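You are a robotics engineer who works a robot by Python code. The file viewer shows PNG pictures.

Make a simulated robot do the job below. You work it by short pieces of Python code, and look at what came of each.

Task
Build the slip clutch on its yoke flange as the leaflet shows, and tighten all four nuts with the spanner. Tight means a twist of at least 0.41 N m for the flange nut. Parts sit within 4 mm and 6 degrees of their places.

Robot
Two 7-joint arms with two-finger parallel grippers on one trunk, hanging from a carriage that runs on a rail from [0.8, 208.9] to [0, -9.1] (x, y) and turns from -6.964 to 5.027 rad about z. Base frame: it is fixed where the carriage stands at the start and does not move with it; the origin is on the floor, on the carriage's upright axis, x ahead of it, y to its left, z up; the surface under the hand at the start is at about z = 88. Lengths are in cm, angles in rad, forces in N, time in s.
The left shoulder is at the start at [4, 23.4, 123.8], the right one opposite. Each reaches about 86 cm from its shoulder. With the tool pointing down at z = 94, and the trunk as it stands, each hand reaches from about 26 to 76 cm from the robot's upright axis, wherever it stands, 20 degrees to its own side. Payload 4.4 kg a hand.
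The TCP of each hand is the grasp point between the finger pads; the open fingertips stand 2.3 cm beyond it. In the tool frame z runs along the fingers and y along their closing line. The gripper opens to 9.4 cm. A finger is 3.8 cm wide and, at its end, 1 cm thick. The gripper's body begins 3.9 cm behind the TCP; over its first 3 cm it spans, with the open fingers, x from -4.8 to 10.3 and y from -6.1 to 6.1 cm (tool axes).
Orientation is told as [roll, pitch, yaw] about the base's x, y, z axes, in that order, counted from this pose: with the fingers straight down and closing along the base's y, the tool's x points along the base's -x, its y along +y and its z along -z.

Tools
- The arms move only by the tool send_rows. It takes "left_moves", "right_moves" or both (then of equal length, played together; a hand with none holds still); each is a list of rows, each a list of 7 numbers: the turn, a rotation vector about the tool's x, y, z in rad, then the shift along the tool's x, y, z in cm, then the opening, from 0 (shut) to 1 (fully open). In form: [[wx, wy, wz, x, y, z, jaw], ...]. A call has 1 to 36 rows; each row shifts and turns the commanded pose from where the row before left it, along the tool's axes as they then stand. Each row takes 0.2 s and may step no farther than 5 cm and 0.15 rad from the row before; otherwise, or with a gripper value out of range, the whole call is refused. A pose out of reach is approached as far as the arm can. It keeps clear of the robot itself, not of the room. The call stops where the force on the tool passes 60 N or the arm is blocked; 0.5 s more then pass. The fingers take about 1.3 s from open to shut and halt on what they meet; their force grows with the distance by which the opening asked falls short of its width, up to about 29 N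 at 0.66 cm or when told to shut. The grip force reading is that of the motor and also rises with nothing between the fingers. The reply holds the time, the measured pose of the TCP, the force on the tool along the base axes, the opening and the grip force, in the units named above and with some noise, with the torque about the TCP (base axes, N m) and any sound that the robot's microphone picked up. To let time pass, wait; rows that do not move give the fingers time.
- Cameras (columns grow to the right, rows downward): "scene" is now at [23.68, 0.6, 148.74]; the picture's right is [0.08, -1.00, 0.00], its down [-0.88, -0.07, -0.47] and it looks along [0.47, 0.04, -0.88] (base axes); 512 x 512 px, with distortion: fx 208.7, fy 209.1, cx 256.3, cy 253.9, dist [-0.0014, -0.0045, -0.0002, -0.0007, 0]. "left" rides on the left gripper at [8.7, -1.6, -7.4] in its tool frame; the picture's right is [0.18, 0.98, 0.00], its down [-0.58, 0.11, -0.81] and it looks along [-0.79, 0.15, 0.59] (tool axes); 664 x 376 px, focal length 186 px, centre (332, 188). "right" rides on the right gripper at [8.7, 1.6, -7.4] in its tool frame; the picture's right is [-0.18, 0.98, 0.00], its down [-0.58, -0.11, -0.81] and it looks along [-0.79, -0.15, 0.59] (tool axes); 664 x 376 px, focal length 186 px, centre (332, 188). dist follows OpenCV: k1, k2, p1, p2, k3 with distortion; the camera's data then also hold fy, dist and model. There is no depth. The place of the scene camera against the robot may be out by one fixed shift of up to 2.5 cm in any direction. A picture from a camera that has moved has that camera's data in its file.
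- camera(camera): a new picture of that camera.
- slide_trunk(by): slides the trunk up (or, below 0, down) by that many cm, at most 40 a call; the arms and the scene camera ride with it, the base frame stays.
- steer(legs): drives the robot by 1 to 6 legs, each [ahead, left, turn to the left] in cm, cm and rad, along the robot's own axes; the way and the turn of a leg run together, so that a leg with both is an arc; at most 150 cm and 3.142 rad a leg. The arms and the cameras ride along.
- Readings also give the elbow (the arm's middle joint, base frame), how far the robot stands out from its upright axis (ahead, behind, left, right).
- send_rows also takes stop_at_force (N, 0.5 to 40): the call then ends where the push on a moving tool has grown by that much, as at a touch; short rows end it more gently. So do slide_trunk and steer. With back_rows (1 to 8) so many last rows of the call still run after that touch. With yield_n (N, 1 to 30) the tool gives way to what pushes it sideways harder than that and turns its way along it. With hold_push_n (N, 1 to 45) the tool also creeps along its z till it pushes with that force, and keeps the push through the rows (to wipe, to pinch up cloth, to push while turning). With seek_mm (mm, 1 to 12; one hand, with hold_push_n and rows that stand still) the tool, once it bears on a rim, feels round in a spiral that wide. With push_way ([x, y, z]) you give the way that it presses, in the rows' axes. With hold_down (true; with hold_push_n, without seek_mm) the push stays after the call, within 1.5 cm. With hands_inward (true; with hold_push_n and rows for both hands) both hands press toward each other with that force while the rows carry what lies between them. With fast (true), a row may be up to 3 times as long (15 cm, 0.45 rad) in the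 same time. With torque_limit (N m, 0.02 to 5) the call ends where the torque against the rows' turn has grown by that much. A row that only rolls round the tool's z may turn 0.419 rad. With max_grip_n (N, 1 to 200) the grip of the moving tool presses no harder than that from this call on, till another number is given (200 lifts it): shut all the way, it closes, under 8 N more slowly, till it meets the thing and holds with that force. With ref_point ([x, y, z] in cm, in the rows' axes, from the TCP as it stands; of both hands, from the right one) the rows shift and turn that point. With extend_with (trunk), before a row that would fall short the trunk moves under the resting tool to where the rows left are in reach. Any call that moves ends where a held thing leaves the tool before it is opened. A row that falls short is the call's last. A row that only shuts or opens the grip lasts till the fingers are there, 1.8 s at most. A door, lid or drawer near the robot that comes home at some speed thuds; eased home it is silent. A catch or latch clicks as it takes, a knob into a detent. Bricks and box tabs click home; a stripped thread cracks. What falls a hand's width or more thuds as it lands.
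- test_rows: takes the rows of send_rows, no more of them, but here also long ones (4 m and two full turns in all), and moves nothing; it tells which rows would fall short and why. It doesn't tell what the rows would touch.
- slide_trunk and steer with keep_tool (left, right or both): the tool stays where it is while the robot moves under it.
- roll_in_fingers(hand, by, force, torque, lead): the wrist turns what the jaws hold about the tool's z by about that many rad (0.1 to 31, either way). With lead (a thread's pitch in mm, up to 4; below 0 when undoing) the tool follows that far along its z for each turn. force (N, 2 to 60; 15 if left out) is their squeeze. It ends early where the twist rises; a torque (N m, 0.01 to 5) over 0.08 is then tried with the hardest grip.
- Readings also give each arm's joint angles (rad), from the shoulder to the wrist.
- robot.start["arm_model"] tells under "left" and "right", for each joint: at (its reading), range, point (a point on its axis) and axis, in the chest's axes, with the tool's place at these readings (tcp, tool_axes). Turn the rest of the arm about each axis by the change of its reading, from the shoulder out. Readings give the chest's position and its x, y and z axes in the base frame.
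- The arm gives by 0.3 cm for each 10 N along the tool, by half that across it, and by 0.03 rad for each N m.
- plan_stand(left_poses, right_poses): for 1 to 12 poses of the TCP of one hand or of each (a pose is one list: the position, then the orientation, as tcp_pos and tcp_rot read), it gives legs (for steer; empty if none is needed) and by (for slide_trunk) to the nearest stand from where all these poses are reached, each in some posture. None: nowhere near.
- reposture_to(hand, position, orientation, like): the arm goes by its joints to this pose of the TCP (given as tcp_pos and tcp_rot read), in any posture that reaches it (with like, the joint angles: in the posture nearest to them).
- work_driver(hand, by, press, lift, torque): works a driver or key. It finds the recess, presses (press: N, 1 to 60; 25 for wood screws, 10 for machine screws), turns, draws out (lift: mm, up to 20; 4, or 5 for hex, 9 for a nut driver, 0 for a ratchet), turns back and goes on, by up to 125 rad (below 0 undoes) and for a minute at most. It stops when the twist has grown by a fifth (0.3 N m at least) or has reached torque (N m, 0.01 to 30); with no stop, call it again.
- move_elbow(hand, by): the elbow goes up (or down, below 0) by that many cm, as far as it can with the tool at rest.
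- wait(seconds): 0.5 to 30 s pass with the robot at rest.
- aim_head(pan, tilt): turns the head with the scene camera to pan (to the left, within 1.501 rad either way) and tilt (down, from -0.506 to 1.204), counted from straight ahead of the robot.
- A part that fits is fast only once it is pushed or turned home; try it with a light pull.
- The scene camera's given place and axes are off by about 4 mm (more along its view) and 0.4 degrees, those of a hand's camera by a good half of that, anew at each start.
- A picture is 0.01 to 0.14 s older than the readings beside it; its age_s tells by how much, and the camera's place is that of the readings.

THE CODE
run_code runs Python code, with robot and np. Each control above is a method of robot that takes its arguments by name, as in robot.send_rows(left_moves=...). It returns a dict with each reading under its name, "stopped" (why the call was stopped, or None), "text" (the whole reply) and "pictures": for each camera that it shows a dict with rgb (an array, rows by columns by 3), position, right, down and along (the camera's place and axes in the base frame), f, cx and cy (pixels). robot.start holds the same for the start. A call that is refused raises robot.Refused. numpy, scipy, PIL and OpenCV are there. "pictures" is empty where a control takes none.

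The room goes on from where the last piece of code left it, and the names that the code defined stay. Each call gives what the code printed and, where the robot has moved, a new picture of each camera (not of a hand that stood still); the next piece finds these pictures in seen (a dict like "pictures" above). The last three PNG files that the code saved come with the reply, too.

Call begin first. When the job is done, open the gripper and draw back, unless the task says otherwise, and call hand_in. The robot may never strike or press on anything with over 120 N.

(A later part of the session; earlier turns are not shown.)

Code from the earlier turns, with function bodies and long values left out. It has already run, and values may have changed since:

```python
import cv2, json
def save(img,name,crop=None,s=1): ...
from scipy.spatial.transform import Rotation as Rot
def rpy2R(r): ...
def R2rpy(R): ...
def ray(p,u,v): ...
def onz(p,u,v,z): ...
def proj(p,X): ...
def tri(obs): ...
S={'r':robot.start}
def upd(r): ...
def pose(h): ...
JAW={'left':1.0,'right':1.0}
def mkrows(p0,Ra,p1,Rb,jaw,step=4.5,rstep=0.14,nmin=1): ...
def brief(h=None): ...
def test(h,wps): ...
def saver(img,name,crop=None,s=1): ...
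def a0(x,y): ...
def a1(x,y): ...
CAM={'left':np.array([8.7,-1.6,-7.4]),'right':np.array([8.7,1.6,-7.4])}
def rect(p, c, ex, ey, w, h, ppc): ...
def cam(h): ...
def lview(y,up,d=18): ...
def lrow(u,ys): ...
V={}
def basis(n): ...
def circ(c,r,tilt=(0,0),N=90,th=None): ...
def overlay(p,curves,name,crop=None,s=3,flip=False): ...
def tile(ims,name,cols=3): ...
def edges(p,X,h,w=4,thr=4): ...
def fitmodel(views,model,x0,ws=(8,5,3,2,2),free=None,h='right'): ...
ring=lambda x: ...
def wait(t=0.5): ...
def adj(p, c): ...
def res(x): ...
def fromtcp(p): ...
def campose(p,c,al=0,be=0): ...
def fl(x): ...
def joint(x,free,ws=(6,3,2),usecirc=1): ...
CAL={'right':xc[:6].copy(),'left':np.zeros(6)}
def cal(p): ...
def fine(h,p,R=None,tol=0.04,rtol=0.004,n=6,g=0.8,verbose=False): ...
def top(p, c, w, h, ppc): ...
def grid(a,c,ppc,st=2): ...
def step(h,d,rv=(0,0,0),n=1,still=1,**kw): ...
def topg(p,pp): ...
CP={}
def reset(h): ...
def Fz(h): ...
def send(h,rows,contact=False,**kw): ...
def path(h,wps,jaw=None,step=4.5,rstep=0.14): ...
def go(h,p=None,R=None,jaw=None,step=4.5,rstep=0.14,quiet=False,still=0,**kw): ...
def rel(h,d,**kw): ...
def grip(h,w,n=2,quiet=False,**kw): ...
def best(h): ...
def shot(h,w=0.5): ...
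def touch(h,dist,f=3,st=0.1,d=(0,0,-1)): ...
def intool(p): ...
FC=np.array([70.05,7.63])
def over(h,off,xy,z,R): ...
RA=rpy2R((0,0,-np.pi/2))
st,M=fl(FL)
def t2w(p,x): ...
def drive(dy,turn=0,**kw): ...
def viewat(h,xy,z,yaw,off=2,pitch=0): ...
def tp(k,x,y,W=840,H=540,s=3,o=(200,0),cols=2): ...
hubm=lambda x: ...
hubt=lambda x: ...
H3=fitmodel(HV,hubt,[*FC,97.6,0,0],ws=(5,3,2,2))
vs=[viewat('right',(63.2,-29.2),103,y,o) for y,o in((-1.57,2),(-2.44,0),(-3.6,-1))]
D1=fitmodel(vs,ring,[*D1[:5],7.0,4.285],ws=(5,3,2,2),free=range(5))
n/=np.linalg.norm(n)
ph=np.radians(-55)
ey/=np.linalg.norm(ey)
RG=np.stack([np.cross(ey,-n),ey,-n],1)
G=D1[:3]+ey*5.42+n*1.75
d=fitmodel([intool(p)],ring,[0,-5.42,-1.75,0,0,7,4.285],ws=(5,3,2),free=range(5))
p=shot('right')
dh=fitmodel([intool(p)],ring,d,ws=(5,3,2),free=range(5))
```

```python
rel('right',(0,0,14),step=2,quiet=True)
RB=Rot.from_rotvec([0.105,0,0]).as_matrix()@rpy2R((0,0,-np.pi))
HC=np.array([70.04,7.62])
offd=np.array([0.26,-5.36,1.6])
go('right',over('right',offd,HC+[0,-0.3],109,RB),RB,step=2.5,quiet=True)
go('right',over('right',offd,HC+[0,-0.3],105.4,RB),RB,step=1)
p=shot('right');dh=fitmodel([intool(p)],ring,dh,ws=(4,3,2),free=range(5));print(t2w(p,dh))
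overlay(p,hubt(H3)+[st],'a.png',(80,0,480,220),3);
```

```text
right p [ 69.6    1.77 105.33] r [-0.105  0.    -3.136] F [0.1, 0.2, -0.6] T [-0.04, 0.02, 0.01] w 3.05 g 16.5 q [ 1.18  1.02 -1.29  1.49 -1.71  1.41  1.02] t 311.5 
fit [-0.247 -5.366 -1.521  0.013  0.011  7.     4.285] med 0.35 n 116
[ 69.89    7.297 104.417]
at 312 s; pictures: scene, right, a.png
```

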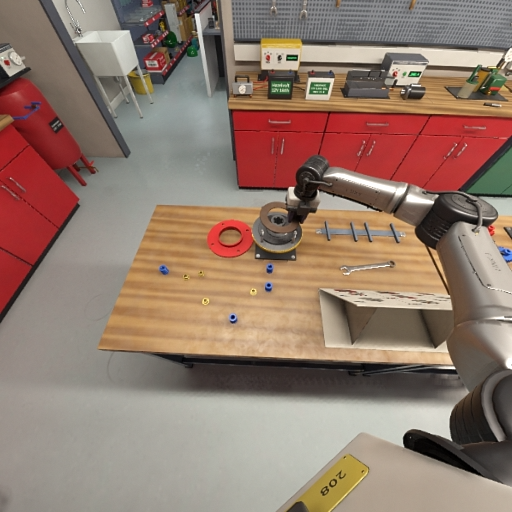

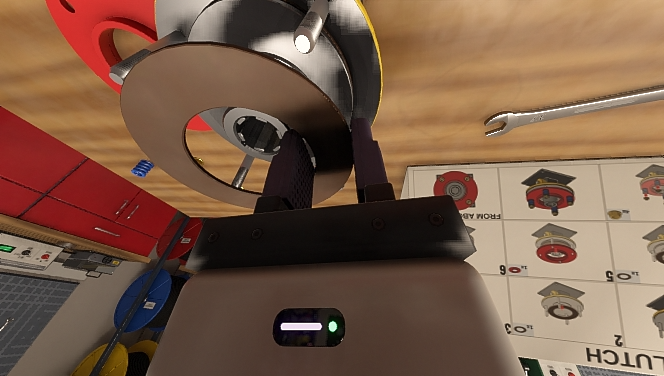

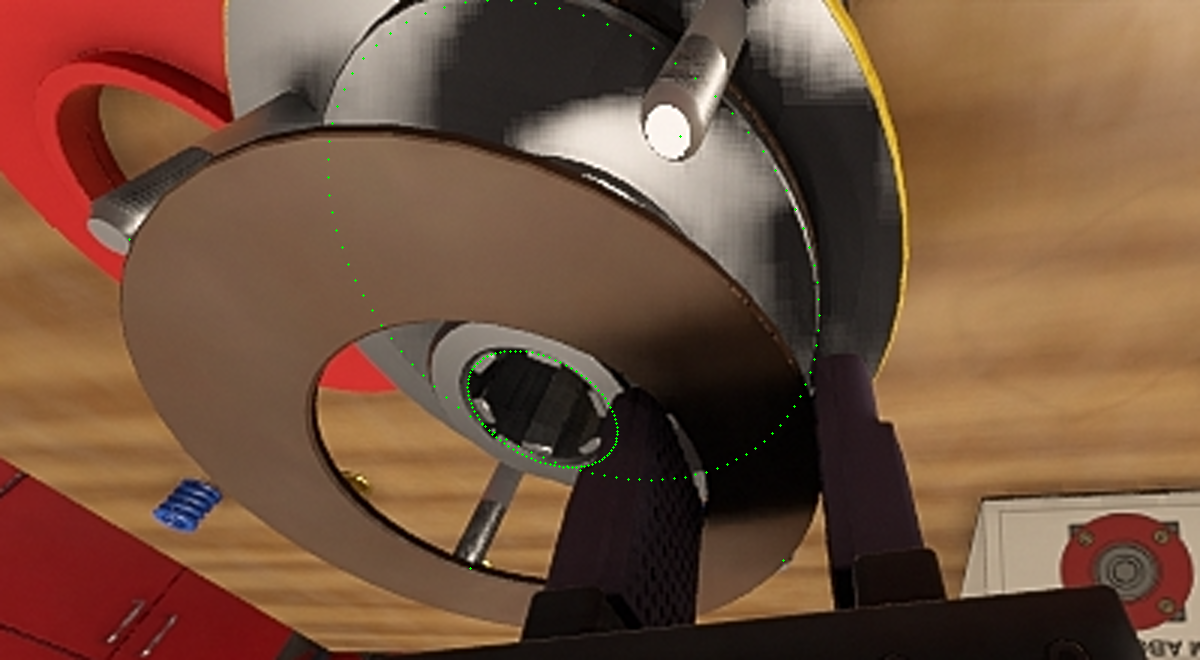

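```python
rel('right',(0.15,0.1,-0.3),quiet=True)
rel('right',(0,0,-4.3),step=0.25,stop_at_force=3)
p=shot('right');dh=fitmodel([intool(p)],ring,dh,ws=(4,3,2),free=range(5));print(t2w(p,dh))
overlay(p,hubt(H3)+[st],'a.png',(80,0,480,220),3);
```

```text
right p [ 69.8    1.93 100.66] r [-0.103  0.    -3.134] F [-0.3, -0.1, -1.0] T [-0.05, 0.02, -0.01] w 3.05 g 17.4 q [ 1.11  0.98 -1.31  1.43 -1.74  1.33  1.  ] t 316.6 
fit [-0.187 -5.371 -1.557  0.008  0.013  7.     4.285] med 0.27 n 120
[69.988  7.424 99.723]
at 317 s; pictures: scene, right, a.png
```

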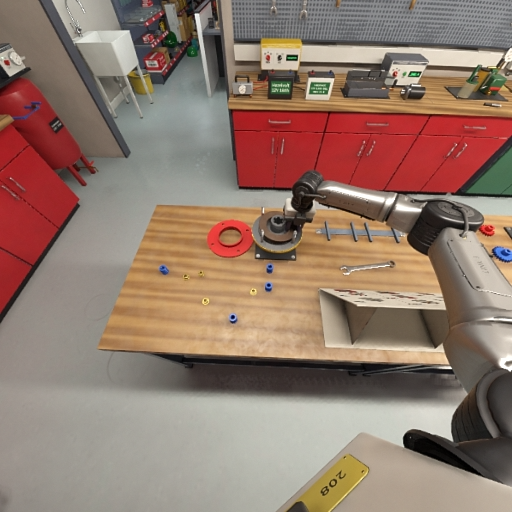

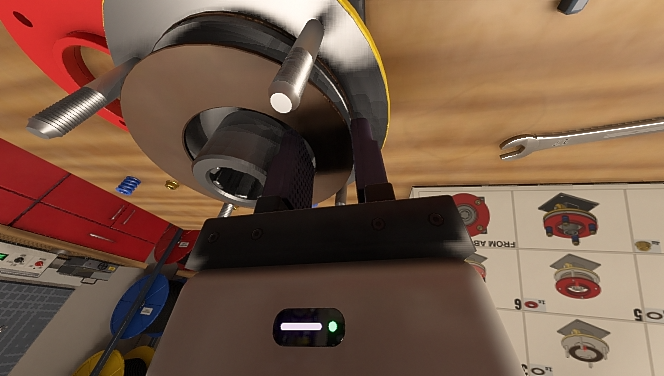

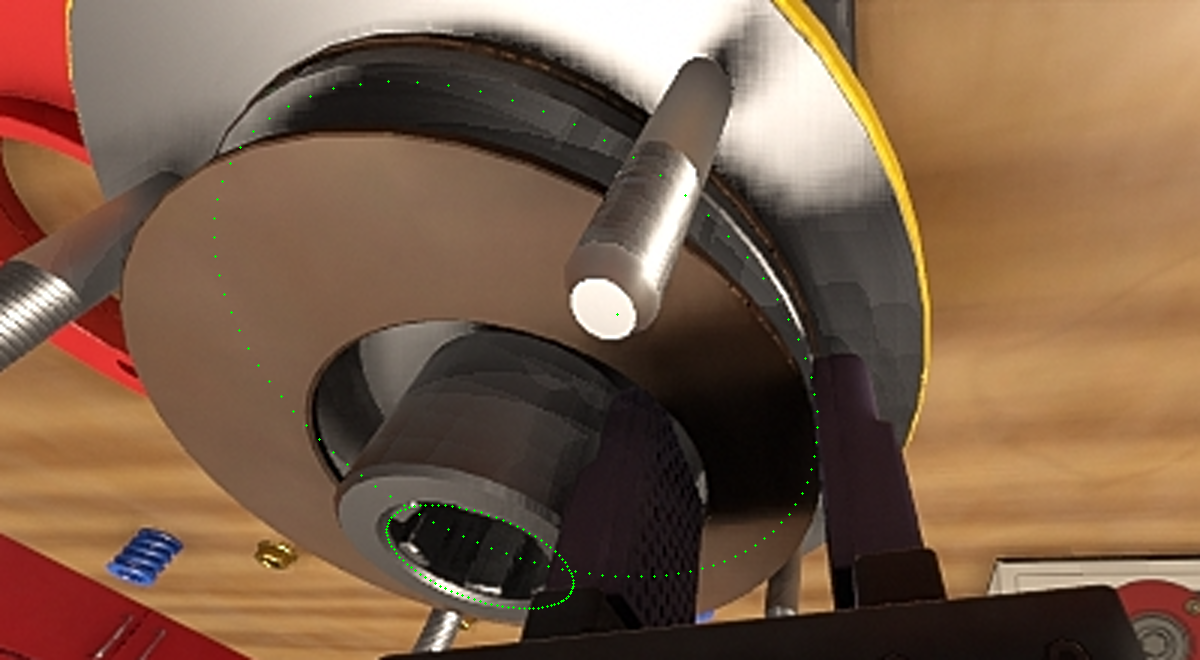

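```python
touch('right',1.2,f=2.5)
rel('right',(0,0,0.12),quiet=True)
grip('right',3.55,n=3)
p=shot('right');save(p,'a.png',(80,0,480,220),3)
rel('right',(0,-0.1,1.0),step=0.3,stop_at_force=5)
rel('right',(0,-0.3,4),step=0.6,stop_at_force=5);rel('right',(0,0,5),quiet=True)
grip('right',9.4,n=1,quiet=True)
HV=[viewat('right',FC,111,y,o) for y,o in((-3.14,1),(-1.57,3))]
d=fitmodel(HV,ring,[70.04,7.4,98,0,0,7,4.285],ws=(5,3,2,2),free=range(5))
tile([overlay(p,ring(d),None,(240,20,420,170),5) for p in HV],'b.png',3)
```

```text
right p [69.88  2.07 99.95] r [-0.103  0.    -3.134] F [-0.1, 0.0, 0.3] T [-0.07, 0.01, 0.02] w 3.05 g 17.6 q [ 1.1   0.98 -1.31  1.42 -1.75  1.31  1.  ] t 319.9 STOP stopped in row 12 (right hand): the force on the tool changed by as much as was asked; the commanded pose now lies on the row's line, as far along as the tool got
right p [69.88  2.07 99.95] r [-0.103  0.    -3.134] F [0.1, 0.1, -0.4] T [-0.06, 0.04, -0.02] w 3.05 g 17.0 q [ 1.1   0.98 -1.31  1.42 -1.75  1.31  1.  ] t 320.6 
right p [69.8   1.81 99.93] r [-0.105 -0.001 -3.136] F [-1.3, -2.3, 1.2] T [0.05, 0.0, -0.01] w 3.48 g 0.0 q [ 1.1   0.98 -1.31  1.42 -1.75  1.31  0.99] t 322.0 
right p [ 69.69   1.86 101.06] r [-0.106 -0.001 -3.137] F [-0.7, -0.2, 0.3] T [0.01, 0.01, -0.01] w 3.54 g 0.0 q [ 1.11  0.99 -1.3   1.43 -1.74  1.33  1.  ] t 323.7 
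right p [ 69.83   1.51 104.9 ] r [-0.107  0.    -3.138] F [-0.1, -0.3, -0.6] T [-0.01, -0.04, -0.01] w 3.56 g 0.1 q [ 1.16  1.02 -1.28  1.48 -1.72  1.4   1.01] t 325.7 
fit [69.906  7.561 97.905 -0.017 -0.02   7.     4.285] med 0.5 n 261
at 333 s; pictures: scene, right, a.png, b.png
```

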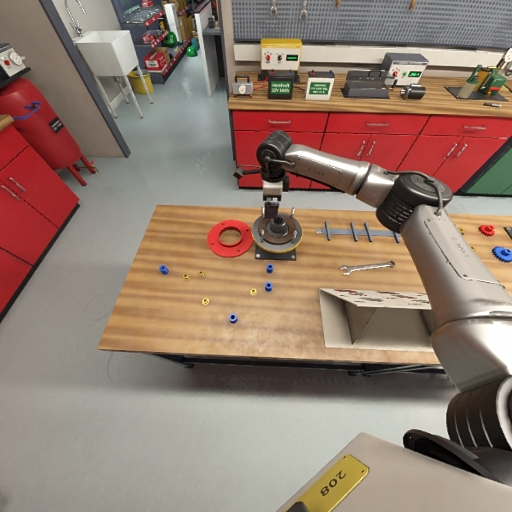

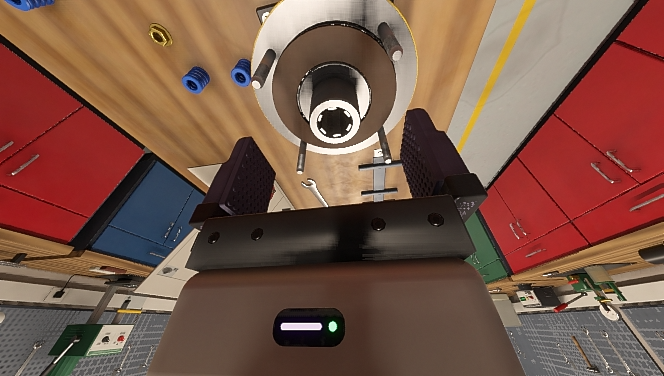

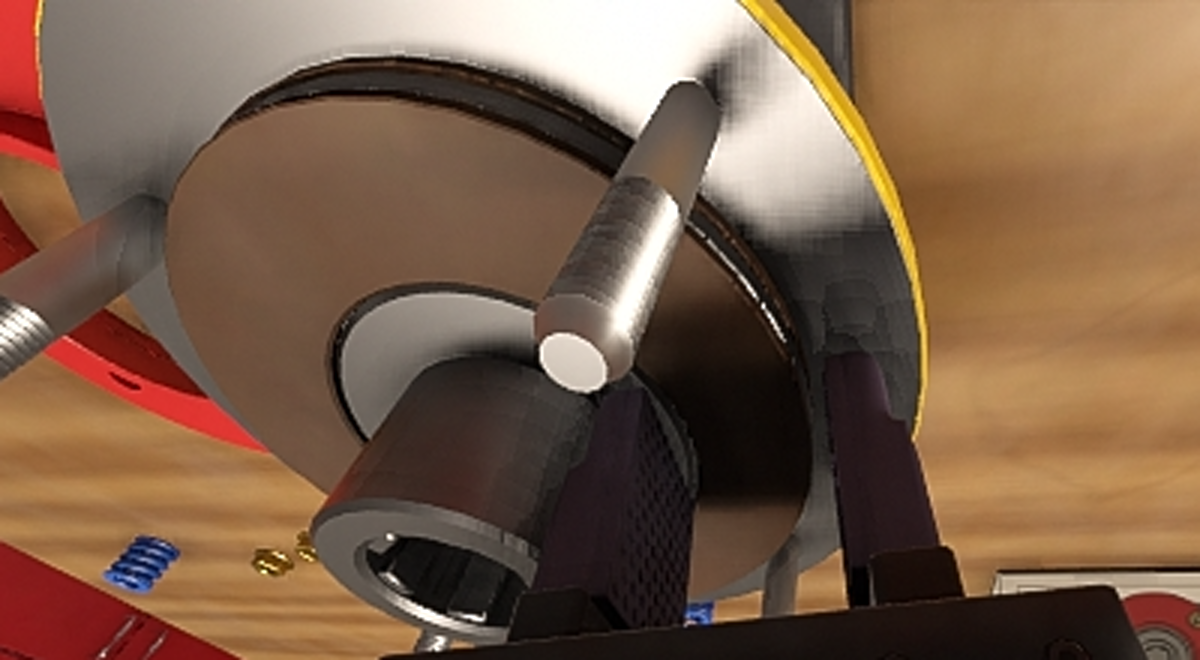

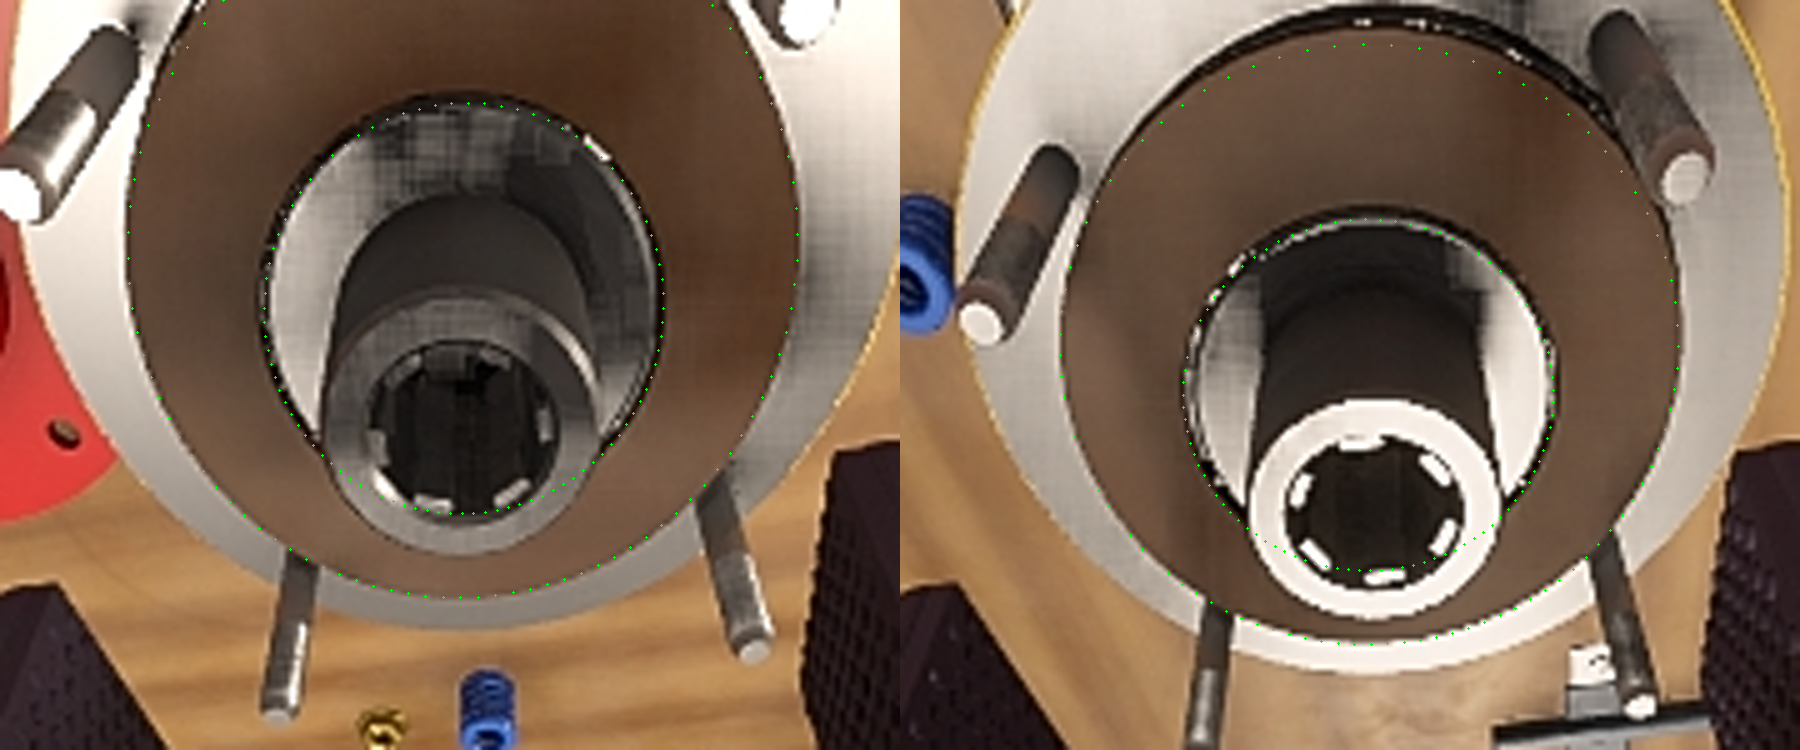

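```python
def lookpose(h,target,az,dist,elev,ang=0.55):
    # camera stands at azimuth az from the target; ang = angle of sight line from tool z
    yaw=az+np.pi;tilt=np.pi/2-elev-ang
    R=rpy2R((0,-tilt,yaw))
    c=np.array(target)+dist*np.array([np.cos(az)*np.cos(elev),np.sin(az)*np.cos(elev),np.sin(elev)])
    return c-R@CAM[h],R
t1,R1=lookpose('right',(*FC,98),np.pi/2,27,0.3,0.7);print(t1)
t2,R2=lookpose('right',(*FC,98),-np.pi/2-0.3,27,0.3,0.7);print(t2)
test('right',[((70,22,111),RA),(t1,R1)])
go('right',(70,22,111),RA,quiet=True);go('right',t1,R1,step=2.5)
p=shot('right');V['s1']=p;saver(p,'a.png',(230,70,430,200),6)
```

```text
[ 68.45   22.105 104.453]
[ 67.301  -6.671 104.453]
every row is in reach
right p [ 68.49  22.15 104.49] r [-0.002 -0.572 -1.571] F [-0.5, -0.3, -0.2] T [0.0, 0.01, 0.02] w 9.41 g 0.1 q [ 1.38  0.13 -1.63  0.51 -1.91  1.84 -0.61] t 335.1
at 336 s; pictures: scene, right, a.png
```

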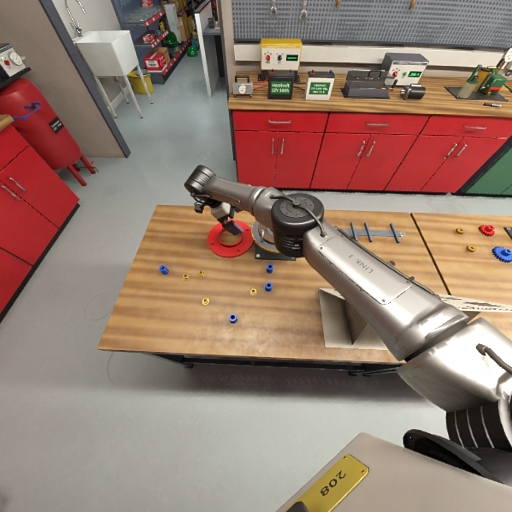

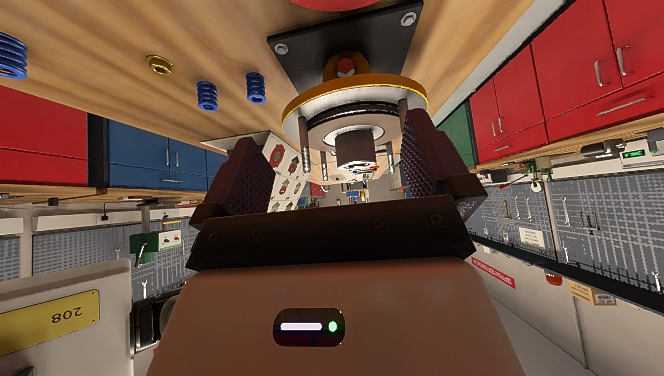

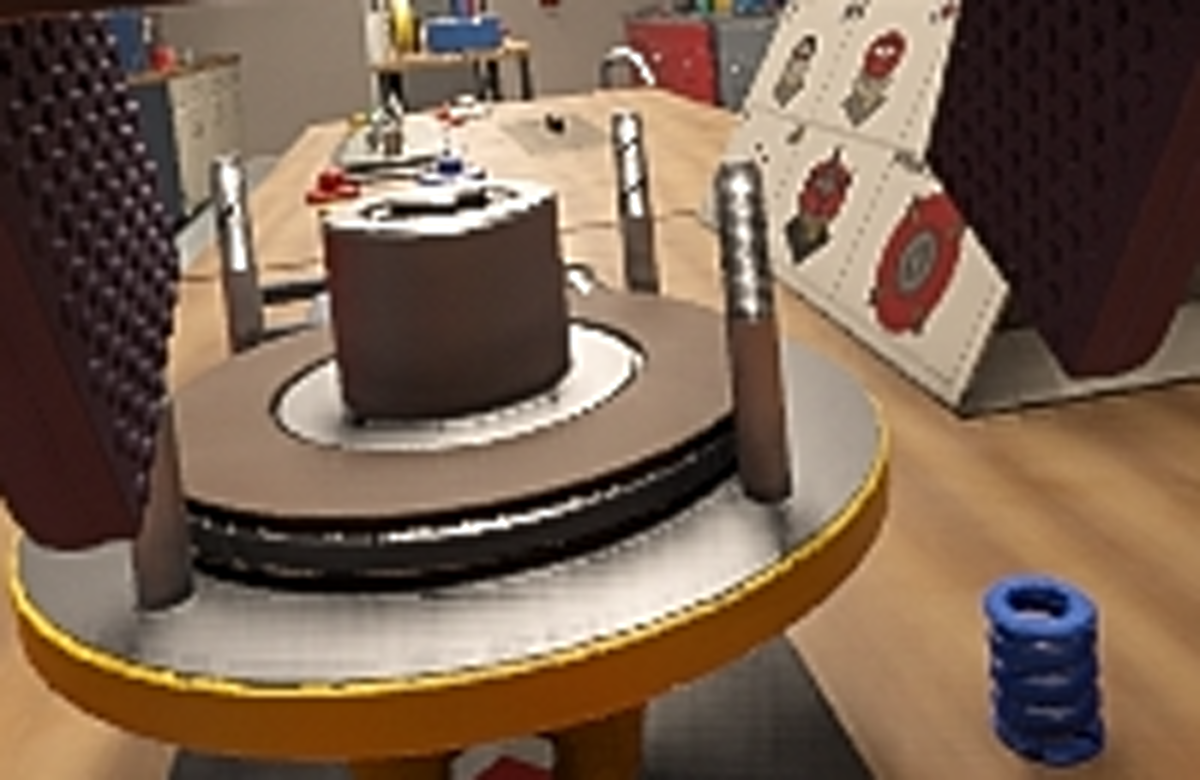

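```python
d=fitmodel([V['s1']]+HV,ring,[70.0,7.6,97.95,0,0,7,4.285],ws=(2,2,1.5),free=range(5))
go('right',(66,20,114),RA,quiet=True)
drive(18,0)
upd(robot.aim_head(pan=-0.55,tilt=1.0));
PV=[viewat('right',(73,27),107,y,o) for y,o in((-1.57,4),(-0.1,4),(-3.0,2))]
tile([cv2.resize(p['rgb'][0:180,200:480],None,fx=3,fy=3,interpolation=cv2.INTER_CUBIC) for p in PV],'a.png',2)
```

```text
fit [70.004  7.694 97.93  -0.     0.008  7.     4.285] med 0.31 n 317
None [0.23, 22.66, 0.591]
left p [ 24.98  74.21 132.62] r [ 0.    -0.001  0.594] F [-0.5, 0.5, 0.4] T [0.01, -0.01, 0.01] w 9.39 g 0.0 q [ 1.62  0.89 -1.16  1.8  -1.42  2.   -2.19] t 339.3 
right p [ 65.94  38.42 114.11] r [ 0.     0.003 -1.561] F [-0.7, 0.3, -0.7] T [-0.01, -0.01, 0.0] w 9.41 g 0.1 q [ 1.41  0.6  -1.35  1.31 -1.73  1.66 -0.3 ] t 339.3
at 350 s; pictures: scene, right, left, a.png
```

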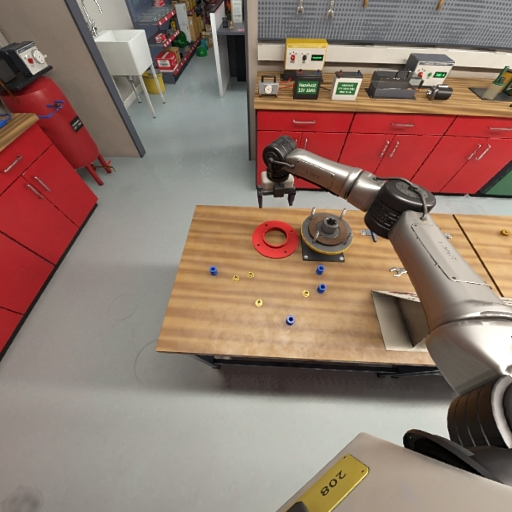

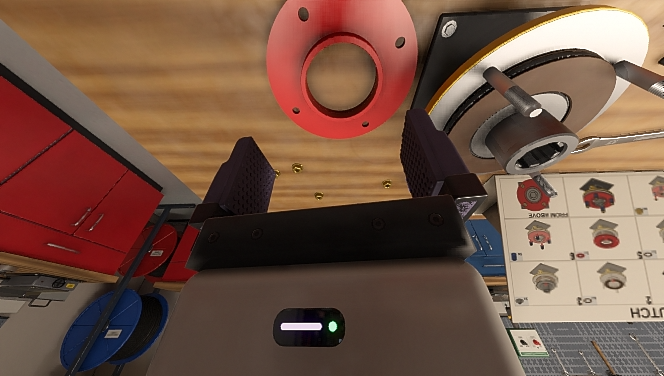

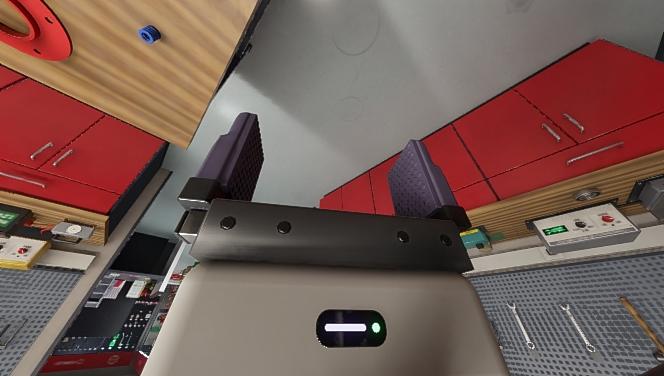

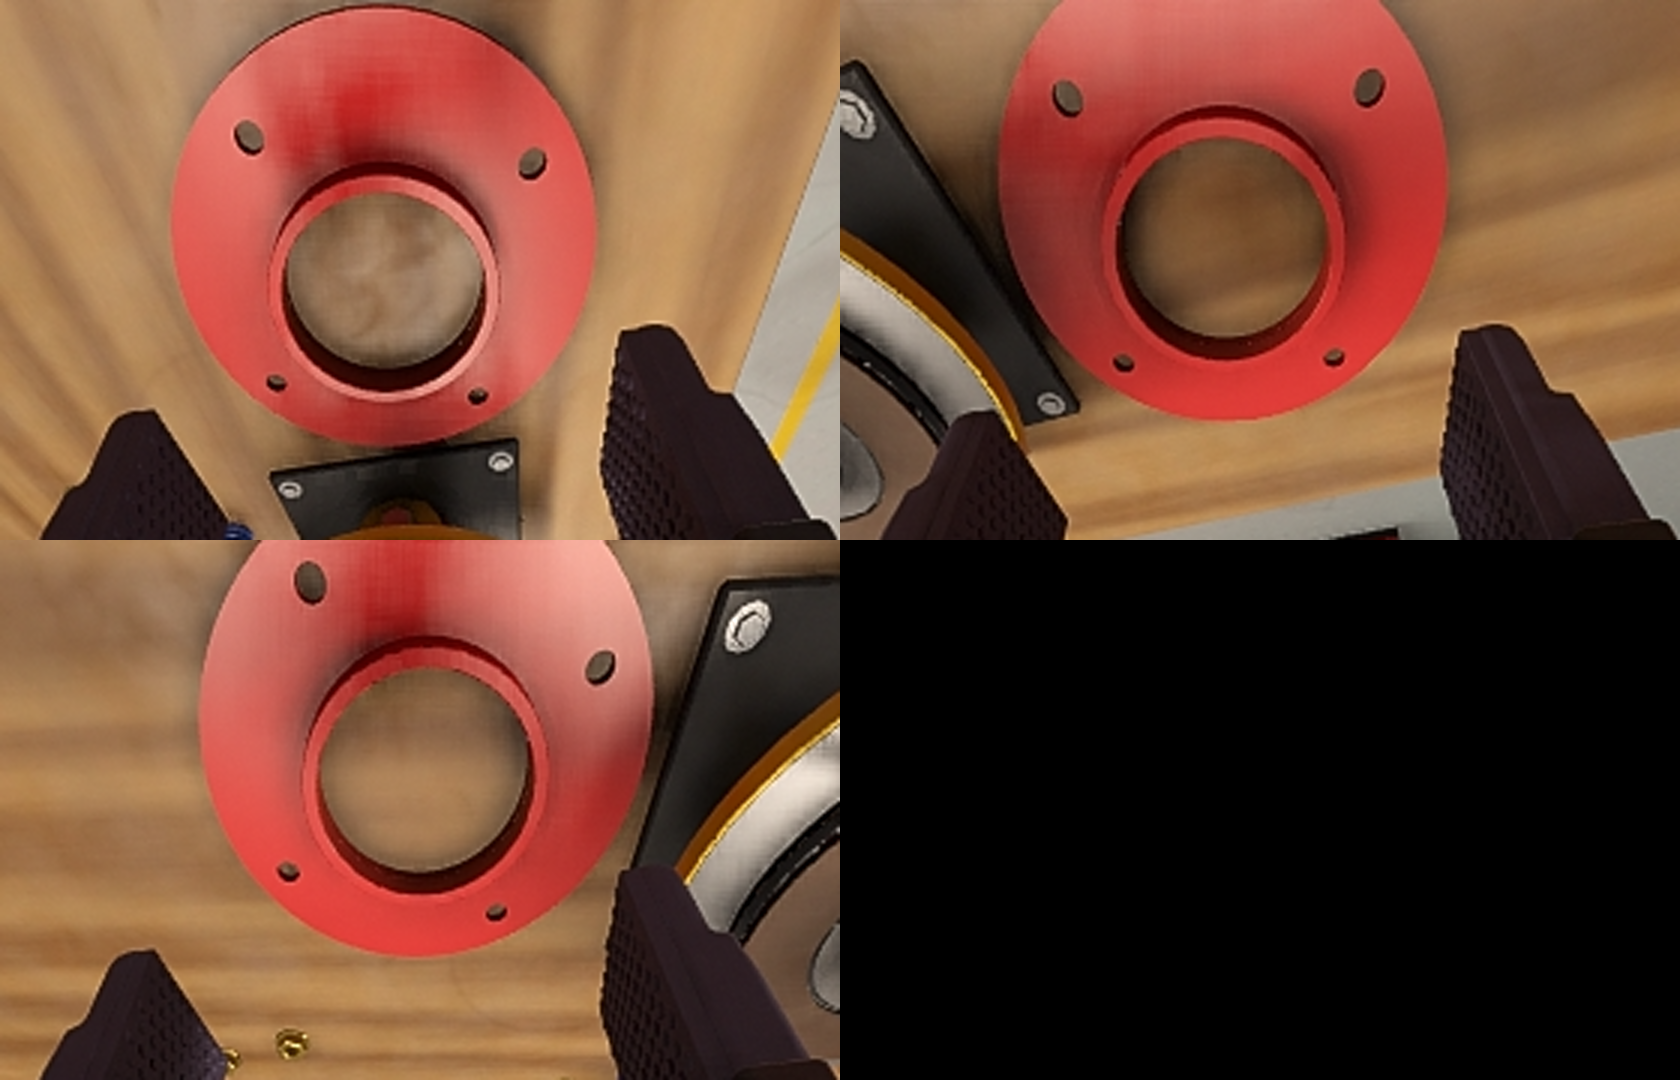

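```python
for a in ([(248,137),(1369,88),None],[(532,163),(1333,357),(310,583)],[(478,396),(1123,362),(600,667)],[(276,383),(1067,98),(496,912)]):
    print(tri([(PV[k],*tp(k,*b)) for k,b in enumerate(a) if b]))
def plm(x): # cx cy z ang R hcol rci rco rb rh tx ty
    t=x[10:12];a,b,n=basis([*t,1]);c=np.array(x[:3])
    o=[circ(c,x[4],t,N=120),circ(c+n*x[5],x[6],t),circ(c+n*x[5],x[7],t)]
    for k in range(4):
        an=x[3]+k*np.pi/2;o.append(circ(c+x[8]*(a*np.cos(an)+b*np.sin(an)),x[9],t,N=20))
    return o
H=np.array([tri([(PV[k],*tp(k,*b)) for k,b in enumerate(a) if b])[0] for a in ([(248,137),(1369,88),None],[(532,163),(1333,357),(310,583)],[(478,396),(1123,362),(600,667)],[(276,383),(1067,98),(496,912)])])
c=H.mean(0);an=np.arctan2(*(H[1]-H[3])[[1,0]])
PL=fitmodel(PV,plm,[*c,an,9.5,1.2,4.5,5.2,7.9,0.6,0,0],ws=(4,3,2,1.5,1.5),free=range(10))
tile([overlay(p,plm(PL),None,(240,0,430,160),5) for p in PV[:2]],'a.png',2)
```

```text
(array([68.066, 33.001, 88.712]), [0.005, 0.005])
(array([78.814, 29.959, 88.552]), [0.044, 0.044, 0.045])
(array([75.84 , 19.204, 88.557]), [0.049, 0.054, 0.038])
(array([65.096, 22.22 , 88.591]), [0.053, 0.063, 0.061])
fit [71.951 26.08  88.619  0.514  9.595  1.329  4.656  5.215  7.888  0.548  0.     0.   ] med 0.25 n 1022
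at 350 s; pictures: a.png
```

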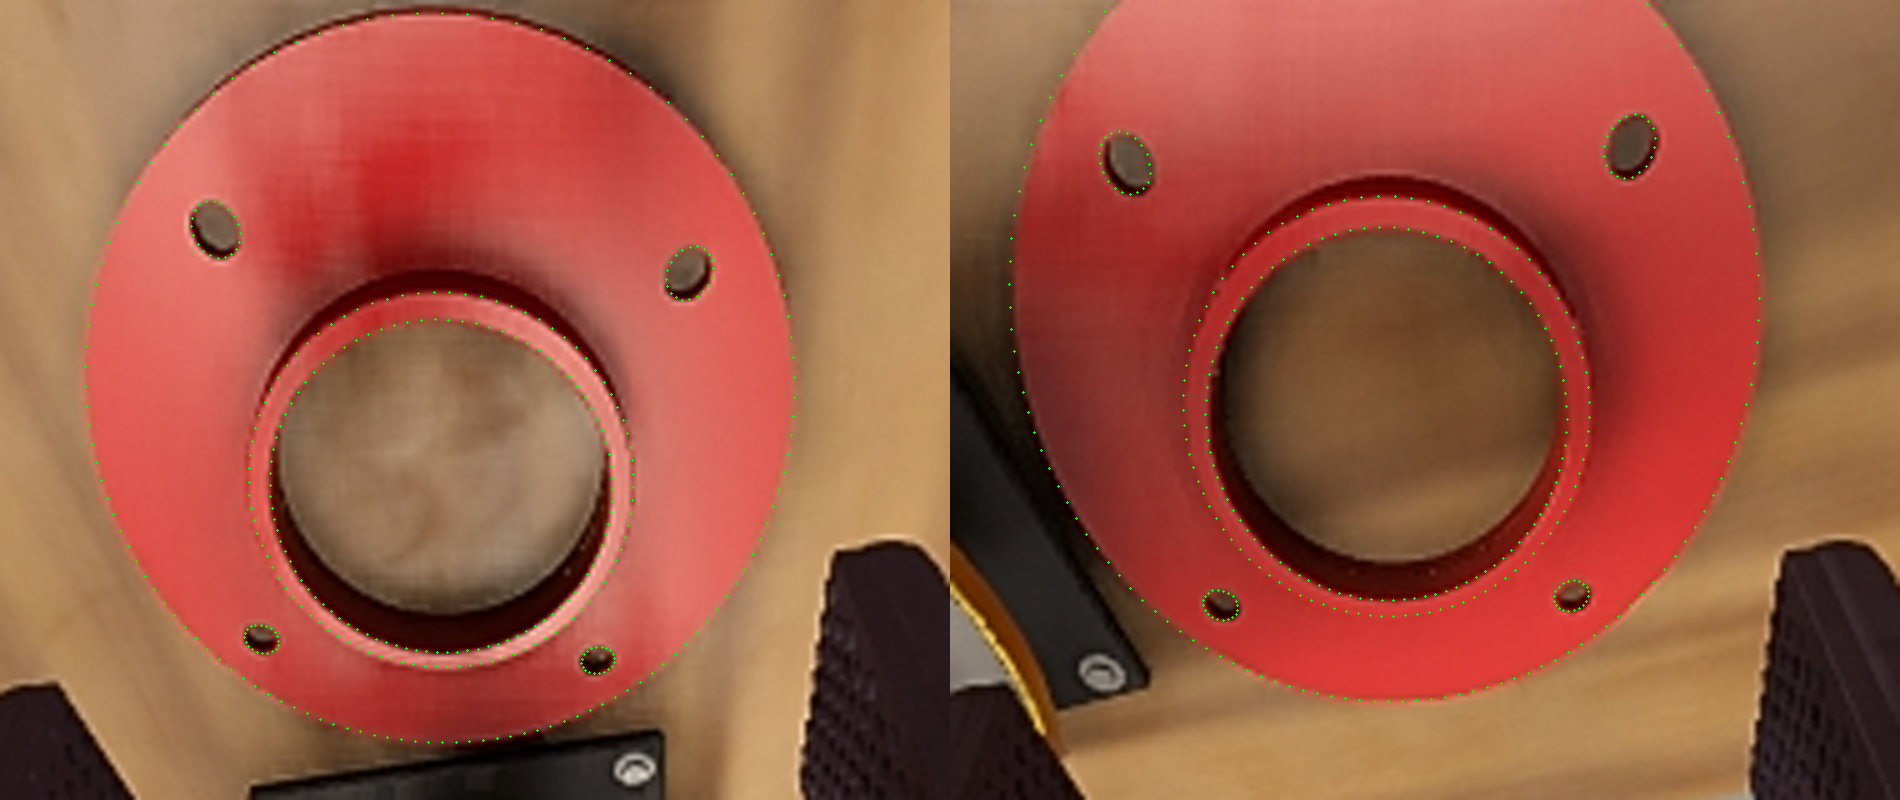

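```python
RP=rpy2R((0,0,PL[3]-3*np.pi/4))
go('right',(*PL[:2],100),RP,jaw=5.0/9.4,step=2.5,quiet=True)
go('right',(*PL[:2],94),RP,step=2,quiet=True)
p=shot('right');pl=fitmodel([p],plm,PL,ws=(5,3,2),free=[0,1,2,3])
assert np.linalg.norm(pl[:2]-PL[:2])<0.3
go('right',(*(pl[:2]+PL[:2])/2,90.5),RP,step=0.3,stop_at_force=3)
wait(1);F0=np.array(S['r']['right_mean force'])
grip('right',6.0,n=2,max_grip_n=200)
grip('right',6.5,n=2)
grip('right',7.4,n=3)
p=shot('right');
pt=PL.copy();pt[:4]=[0,0,-1.9,np.pi/4]
pt=fitmodel([intool(p)],plm,pt,ws=(6,4,3,2),free=[0,1,2,3]);overlay(intool(p),plm(pt),'a.png',(130,0,530,220),3);
```

```text
fit [72.029 26.184 88.863  0.512  9.595  1.329  4.656  5.215  7.888  0.548  0.     0.   ] med 0.42 n 244
right p [72.06 26.2  90.49] r [-0.001  0.002 -1.839] F [-0.1, 0.0, 0.1] T [-0.01, -0.01, -0.03] w 5.0 g 0.1 q [ 1.08  0.68 -1.4   1.01 -1.82  1.25 -0.38] t 356.9 
right p [72.05 26.18 90.49] r [-0.001  0.002 -1.839] F [0.4, 0.1, 0.3] T [0.01, -0.02, -0.05] w 6.0 g 0.0 q [ 1.08  0.68 -1.4   1.01 -1.82  1.25 -0.37] t 358.8 
right p [71.88 26.17 90.55] r [-0.004  0.003 -1.838] F [-0.7, 0.5, 0.3] T [0.04, 0.03, 0.04] w 6.37 g 0.1 q [ 1.08  0.68 -1.4   1.01 -1.82  1.25 -0.37] t 359.8 
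right p [71.88 26.15 90.55] r [-0.004  0.001 -1.843] F [-2.7, -0.9, 0.3] T [-0.02, -0.02, 0.12] w 6.44 g 0.1 q [ 1.08  0.68 -1.4   1.01 -1.82  1.25 -0.37] t 365.4 
fit [-0.045  0.073 -1.774  0.786  9.595  1.329  4.656  5.215  7.888  0.548  0.     0.   ] med 0.43 n 164
at 366 s; pictures: scene, right, a.png
```

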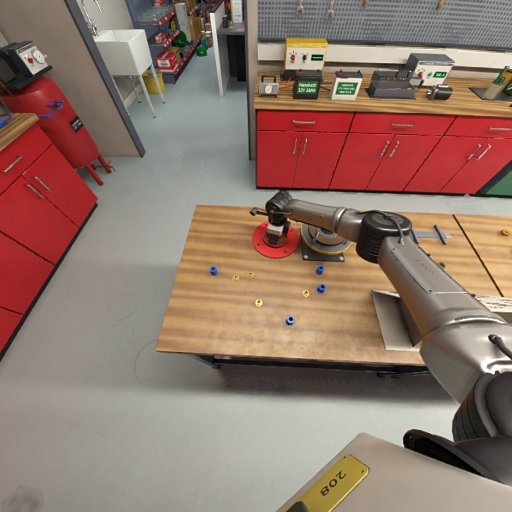

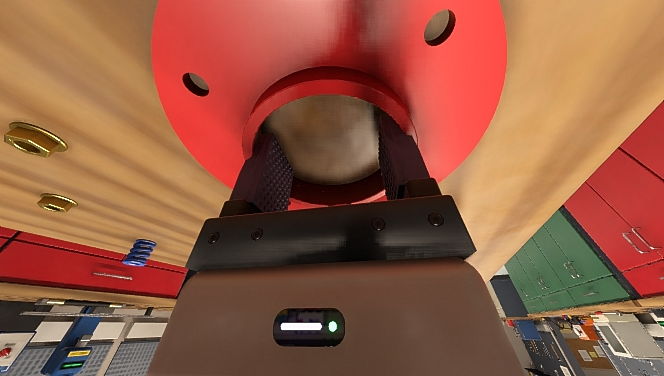

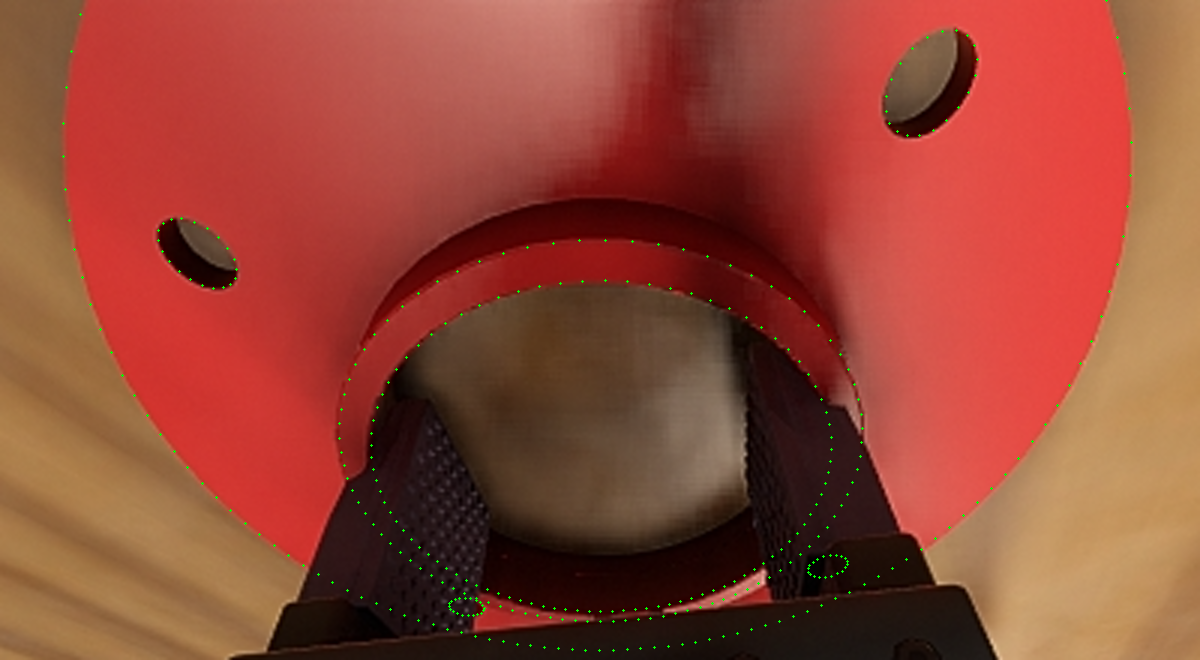

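```python
def plfit(pt,free=(0,1,2,3,10,11),ws=(5,3,2)):
    p=shot('right',0);return p,fitmodel([intool(p)],lambda x:[c for i,c in enumerate(plm(x)) if i not in(3,6)],pt,ws=ws,free=free)
print([np.round(c.mean(0),1) for c in plm(pt)[3:]])
JAW['right']=8.0/9.4
rel('right',(0,0,0.8),step=0.3,contact=True)
p,pt2=plfit(pt)
wait(2);brief('right');print(np.array(S['r']['right_mean force'])-F0)
p,pt2=plfit(pt2)
overlay(intool(p),plm(pt2),'a.png',(130,0,530,220),3);
```

```text
[array([ 5.5,  5.7, -1.8]), array([-5.6,  5.6, -1.8]), array([-5.6, -5.5, -1.8]), array([ 5.5, -5.5, -1.8])]
right p [71.64 26.09 90.76] r [-0.006 -0.002 -1.841] F [-0.1, -0.1, -12.7] T [-0.05, -0.02, -0.02] w 6.49 g 0.1 q [ 1.08  0.69 -1.4   1.03 -1.82  1.26 -0.36] t 368.9 
fit [-0.065  0.03  -1.801  0.789  9.595  1.329  4.656  5.215  7.888  0.548  0.008 -0.005] med 0.3 n 163
right p [71.77 26.16 90.95] r [-0.005 -0.004 -1.844] F [0.1, -0.6, -12.1] T [-0.2, 0.05, 0.01] w 6.49 g 0.0 q [ 1.09  0.69 -1.4   1.03 -1.82  1.26 -0.36] t 371.3 
[ -0.41  -0.33 -11.51]
fit [-0.031  0.037 -1.794  0.788  9.595  1.329  4.656  5.215  7.888  0.548  0.016 -0.007] med 0.29 n 162
at 371 s; pictures: scene, a.png
```

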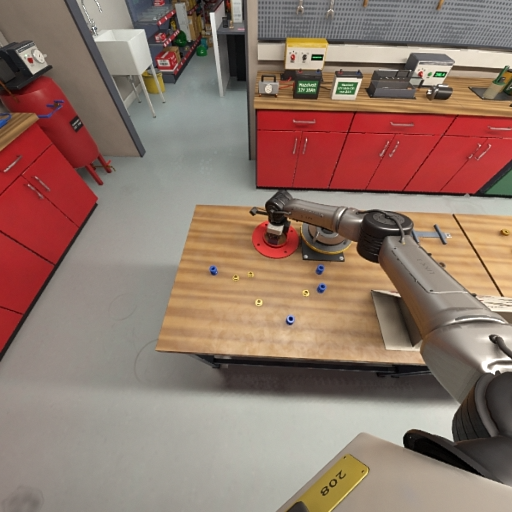

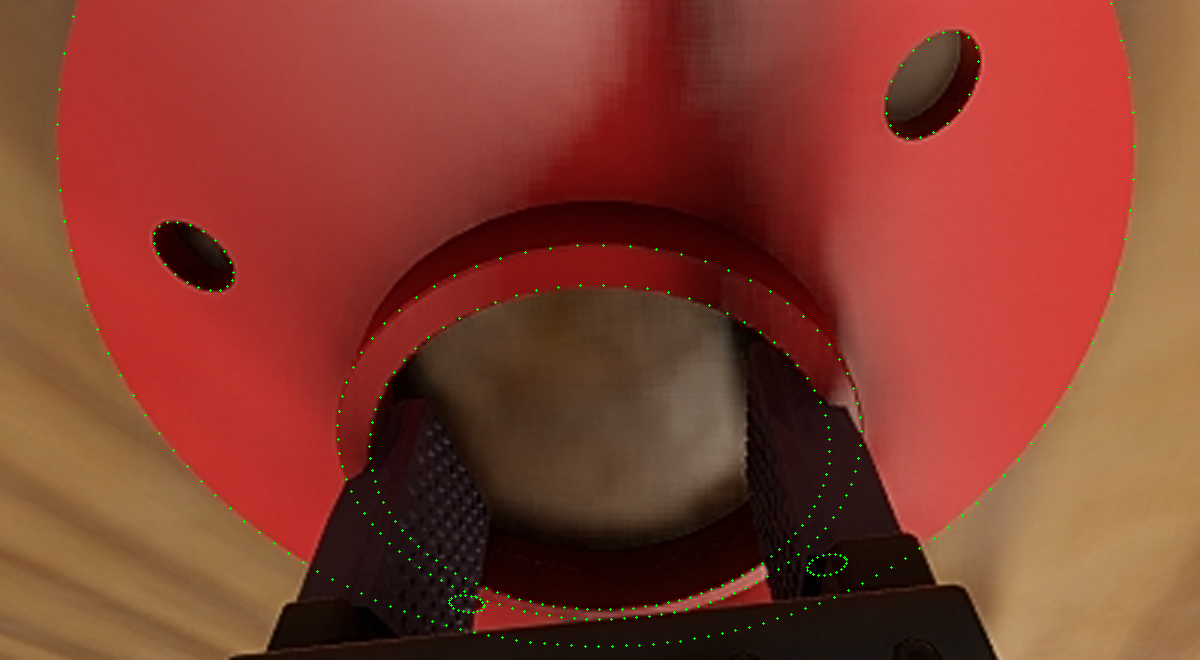

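```python
c=CP['right'][0]
RQ=rpy2R((0,0,-np.pi/2-0.009-0.003))
rows=path('right',[(c+[0,0,1.5],None),(c+[0,2.5,3],None),(c+[0,2.5,16],None)],step=1.5)
send('right',rows,contact=True);brief('right')
p,pt2=plfit(pt2)
assert pt2[2]>-2.2 and np.hypot(*pt2[10:12])<0.08
go('right',(70.04,7.63,107.0),RQ,step=2,contact=True)
p,pt2=plfit(pt2)
overlay(p,[st,M[0]],'a.png',(130,0,530,220),3);
```

```text
right p [ 71.93  28.6  106.82] r [-0.007  0.001 -1.846] F [0.1, -0.8, -13.9] T [0.0, -0.03, 0.0] w 6.5 g 0.1 q [ 1.3   0.76 -1.35  1.23 -1.76  1.54 -0.25] t 376.1 
fit [-0.052  0.028 -1.811  0.788  9.595  1.329  4.656  5.215  7.888  0.548  0.03  -0.005] med 0.32 n 171
right p [ 69.81   7.36 106.68] r [ 0.001  0.001 -1.581] F [1.0, 0.2, -13.6] T [0.01, 0.04, -0.03] w 6.5 g 0.0 q [ 1.21  1.26 -1.36  1.57 -1.68  1.44 -0.67] t 379.1 
fit [-0.061 -0.005 -1.842  0.789  9.595  1.329  4.656  5.215  7.888  0.548  0.032 -0.004] med 0.32 n 169
at 379 s; pictures: scene, right, a.png
```

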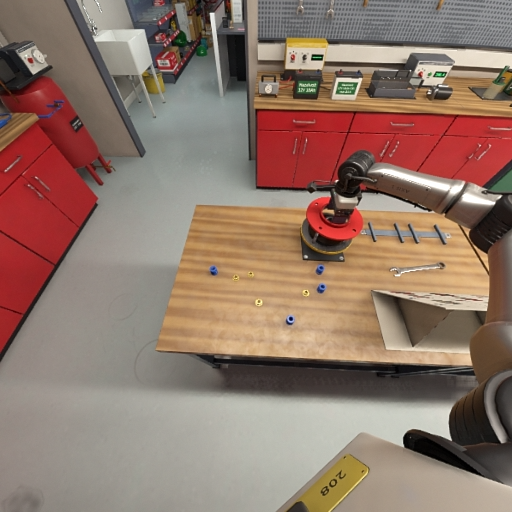

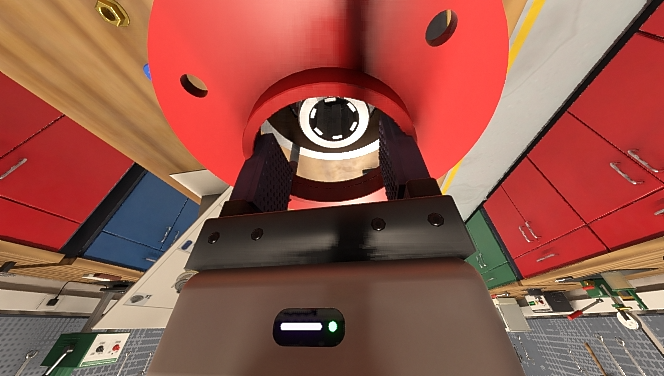

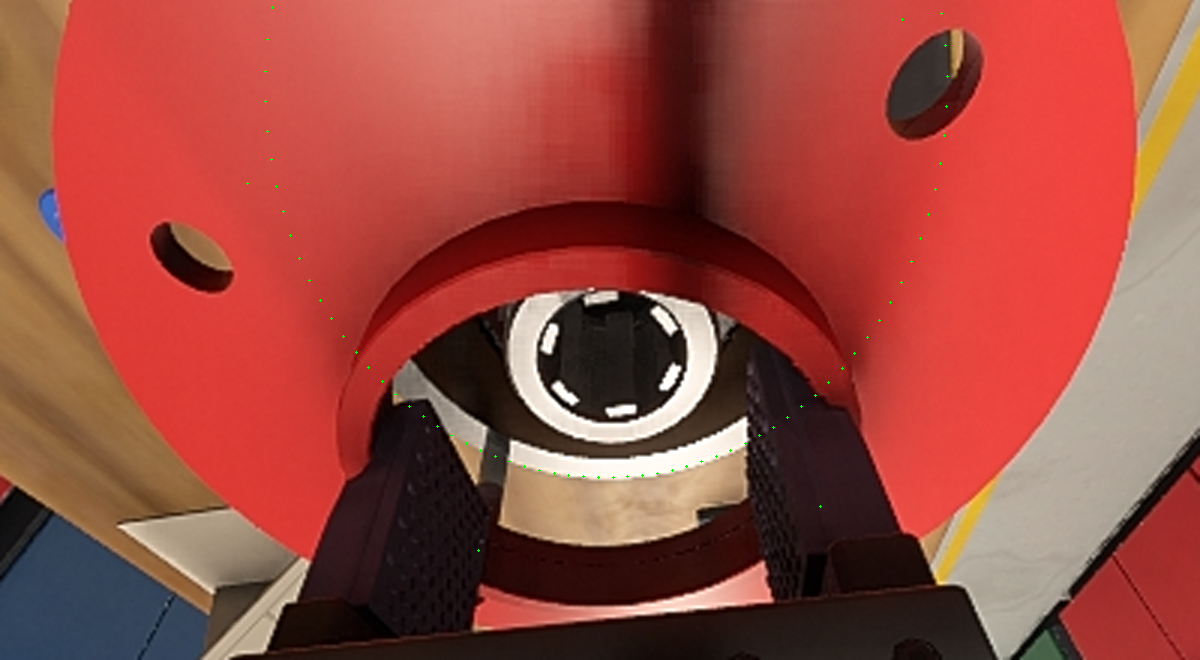

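```python
def boreerr(p):
    b=fitmodel([p],lambda x:[circ(x[:3],1.904),circ(x[:3]+[0,0,0],2.52)][:1],[70.035,7.62,101.9],ws=(5,3,2),free=[0,1]);return b[:2]-[70.035,7.62]
def plworld(p,pt):
    c=t2w(p,pt);a,b,n=basis([*pt[10:12],1]);Fm=np.diag([-1.,1,-1])
    hs=[p['tcp']+p['R']@Fm@k.mean(0) for k in plm(pt)[3:]]
    an=np.mean([(np.arctan2(h[1]-c[1],h[0]-c[0]))%(np.pi/2) for h in hs])-np.pi/4
    return c,p['R']@Fm@n,an
e=boreerr(p);c,nn,an=plworld(p,pt2);print(e,c,nn,an)
dR=Rot.from_rotvec(np.cross(nn,[0,0,1])+[0,0,-0.009-an]).as_matrix()
cn=p['tcp']+dR@(c-p['tcp'])
dp=np.r_[np.array([70.04,7.63])+e*0.7,103.65]-cn;print(dp)
go('right',CP['right'][0]+dp,dR@CP['right'][1],step=0.4,contact=True,stop_at_force=4)
p,pt2=plfit(pt2);e=boreerr(p);c,nn,an=plworld(p,pt2);print(e,c,nn,an)
overlay(p,[st,M[0],circ((70.035,7.62,101.9),1.904)],'a.png',(130,0,530,220),3);
```

```text
fit [ 70.149   7.681 101.9  ] med 0.23 n 88
[0.114 0.061] [ 69.808   7.423 104.839] [-0.005 -0.033  0.999] -0.006536796798253475
[ 0.322  0.31  -1.188]
right p [ 70.19   7.9  105.46] r [-0.012 -0.039 -1.59 ] F [-4.6, -3.1, -6.3] T [-0.07, 0.03, -0.05] w 6.5 g 0.1 q [ 1.21  1.22 -1.37  1.52 -1.7   1.46 -0.66] t 382.7 STOP stopped in row 4 (right hand): the force on the tool changed by as much as was asked; the commanded pose now lies on the row's line, as far along as the tool got
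fit [-0.044  0.039 -1.839  0.787  9.595  1.329  4.656  5.215  7.888  0.548  0.034 -0.003] med 0.38 n 165
fit [ 70.027   7.779 101.9  ] med 0.22 n 87
[-0.008  0.159] [ 70.206   7.872 103.621] [0.009 0.005 1.   ] -0.01821305608672774
at 383 s; pictures: scene, right, a.png
```

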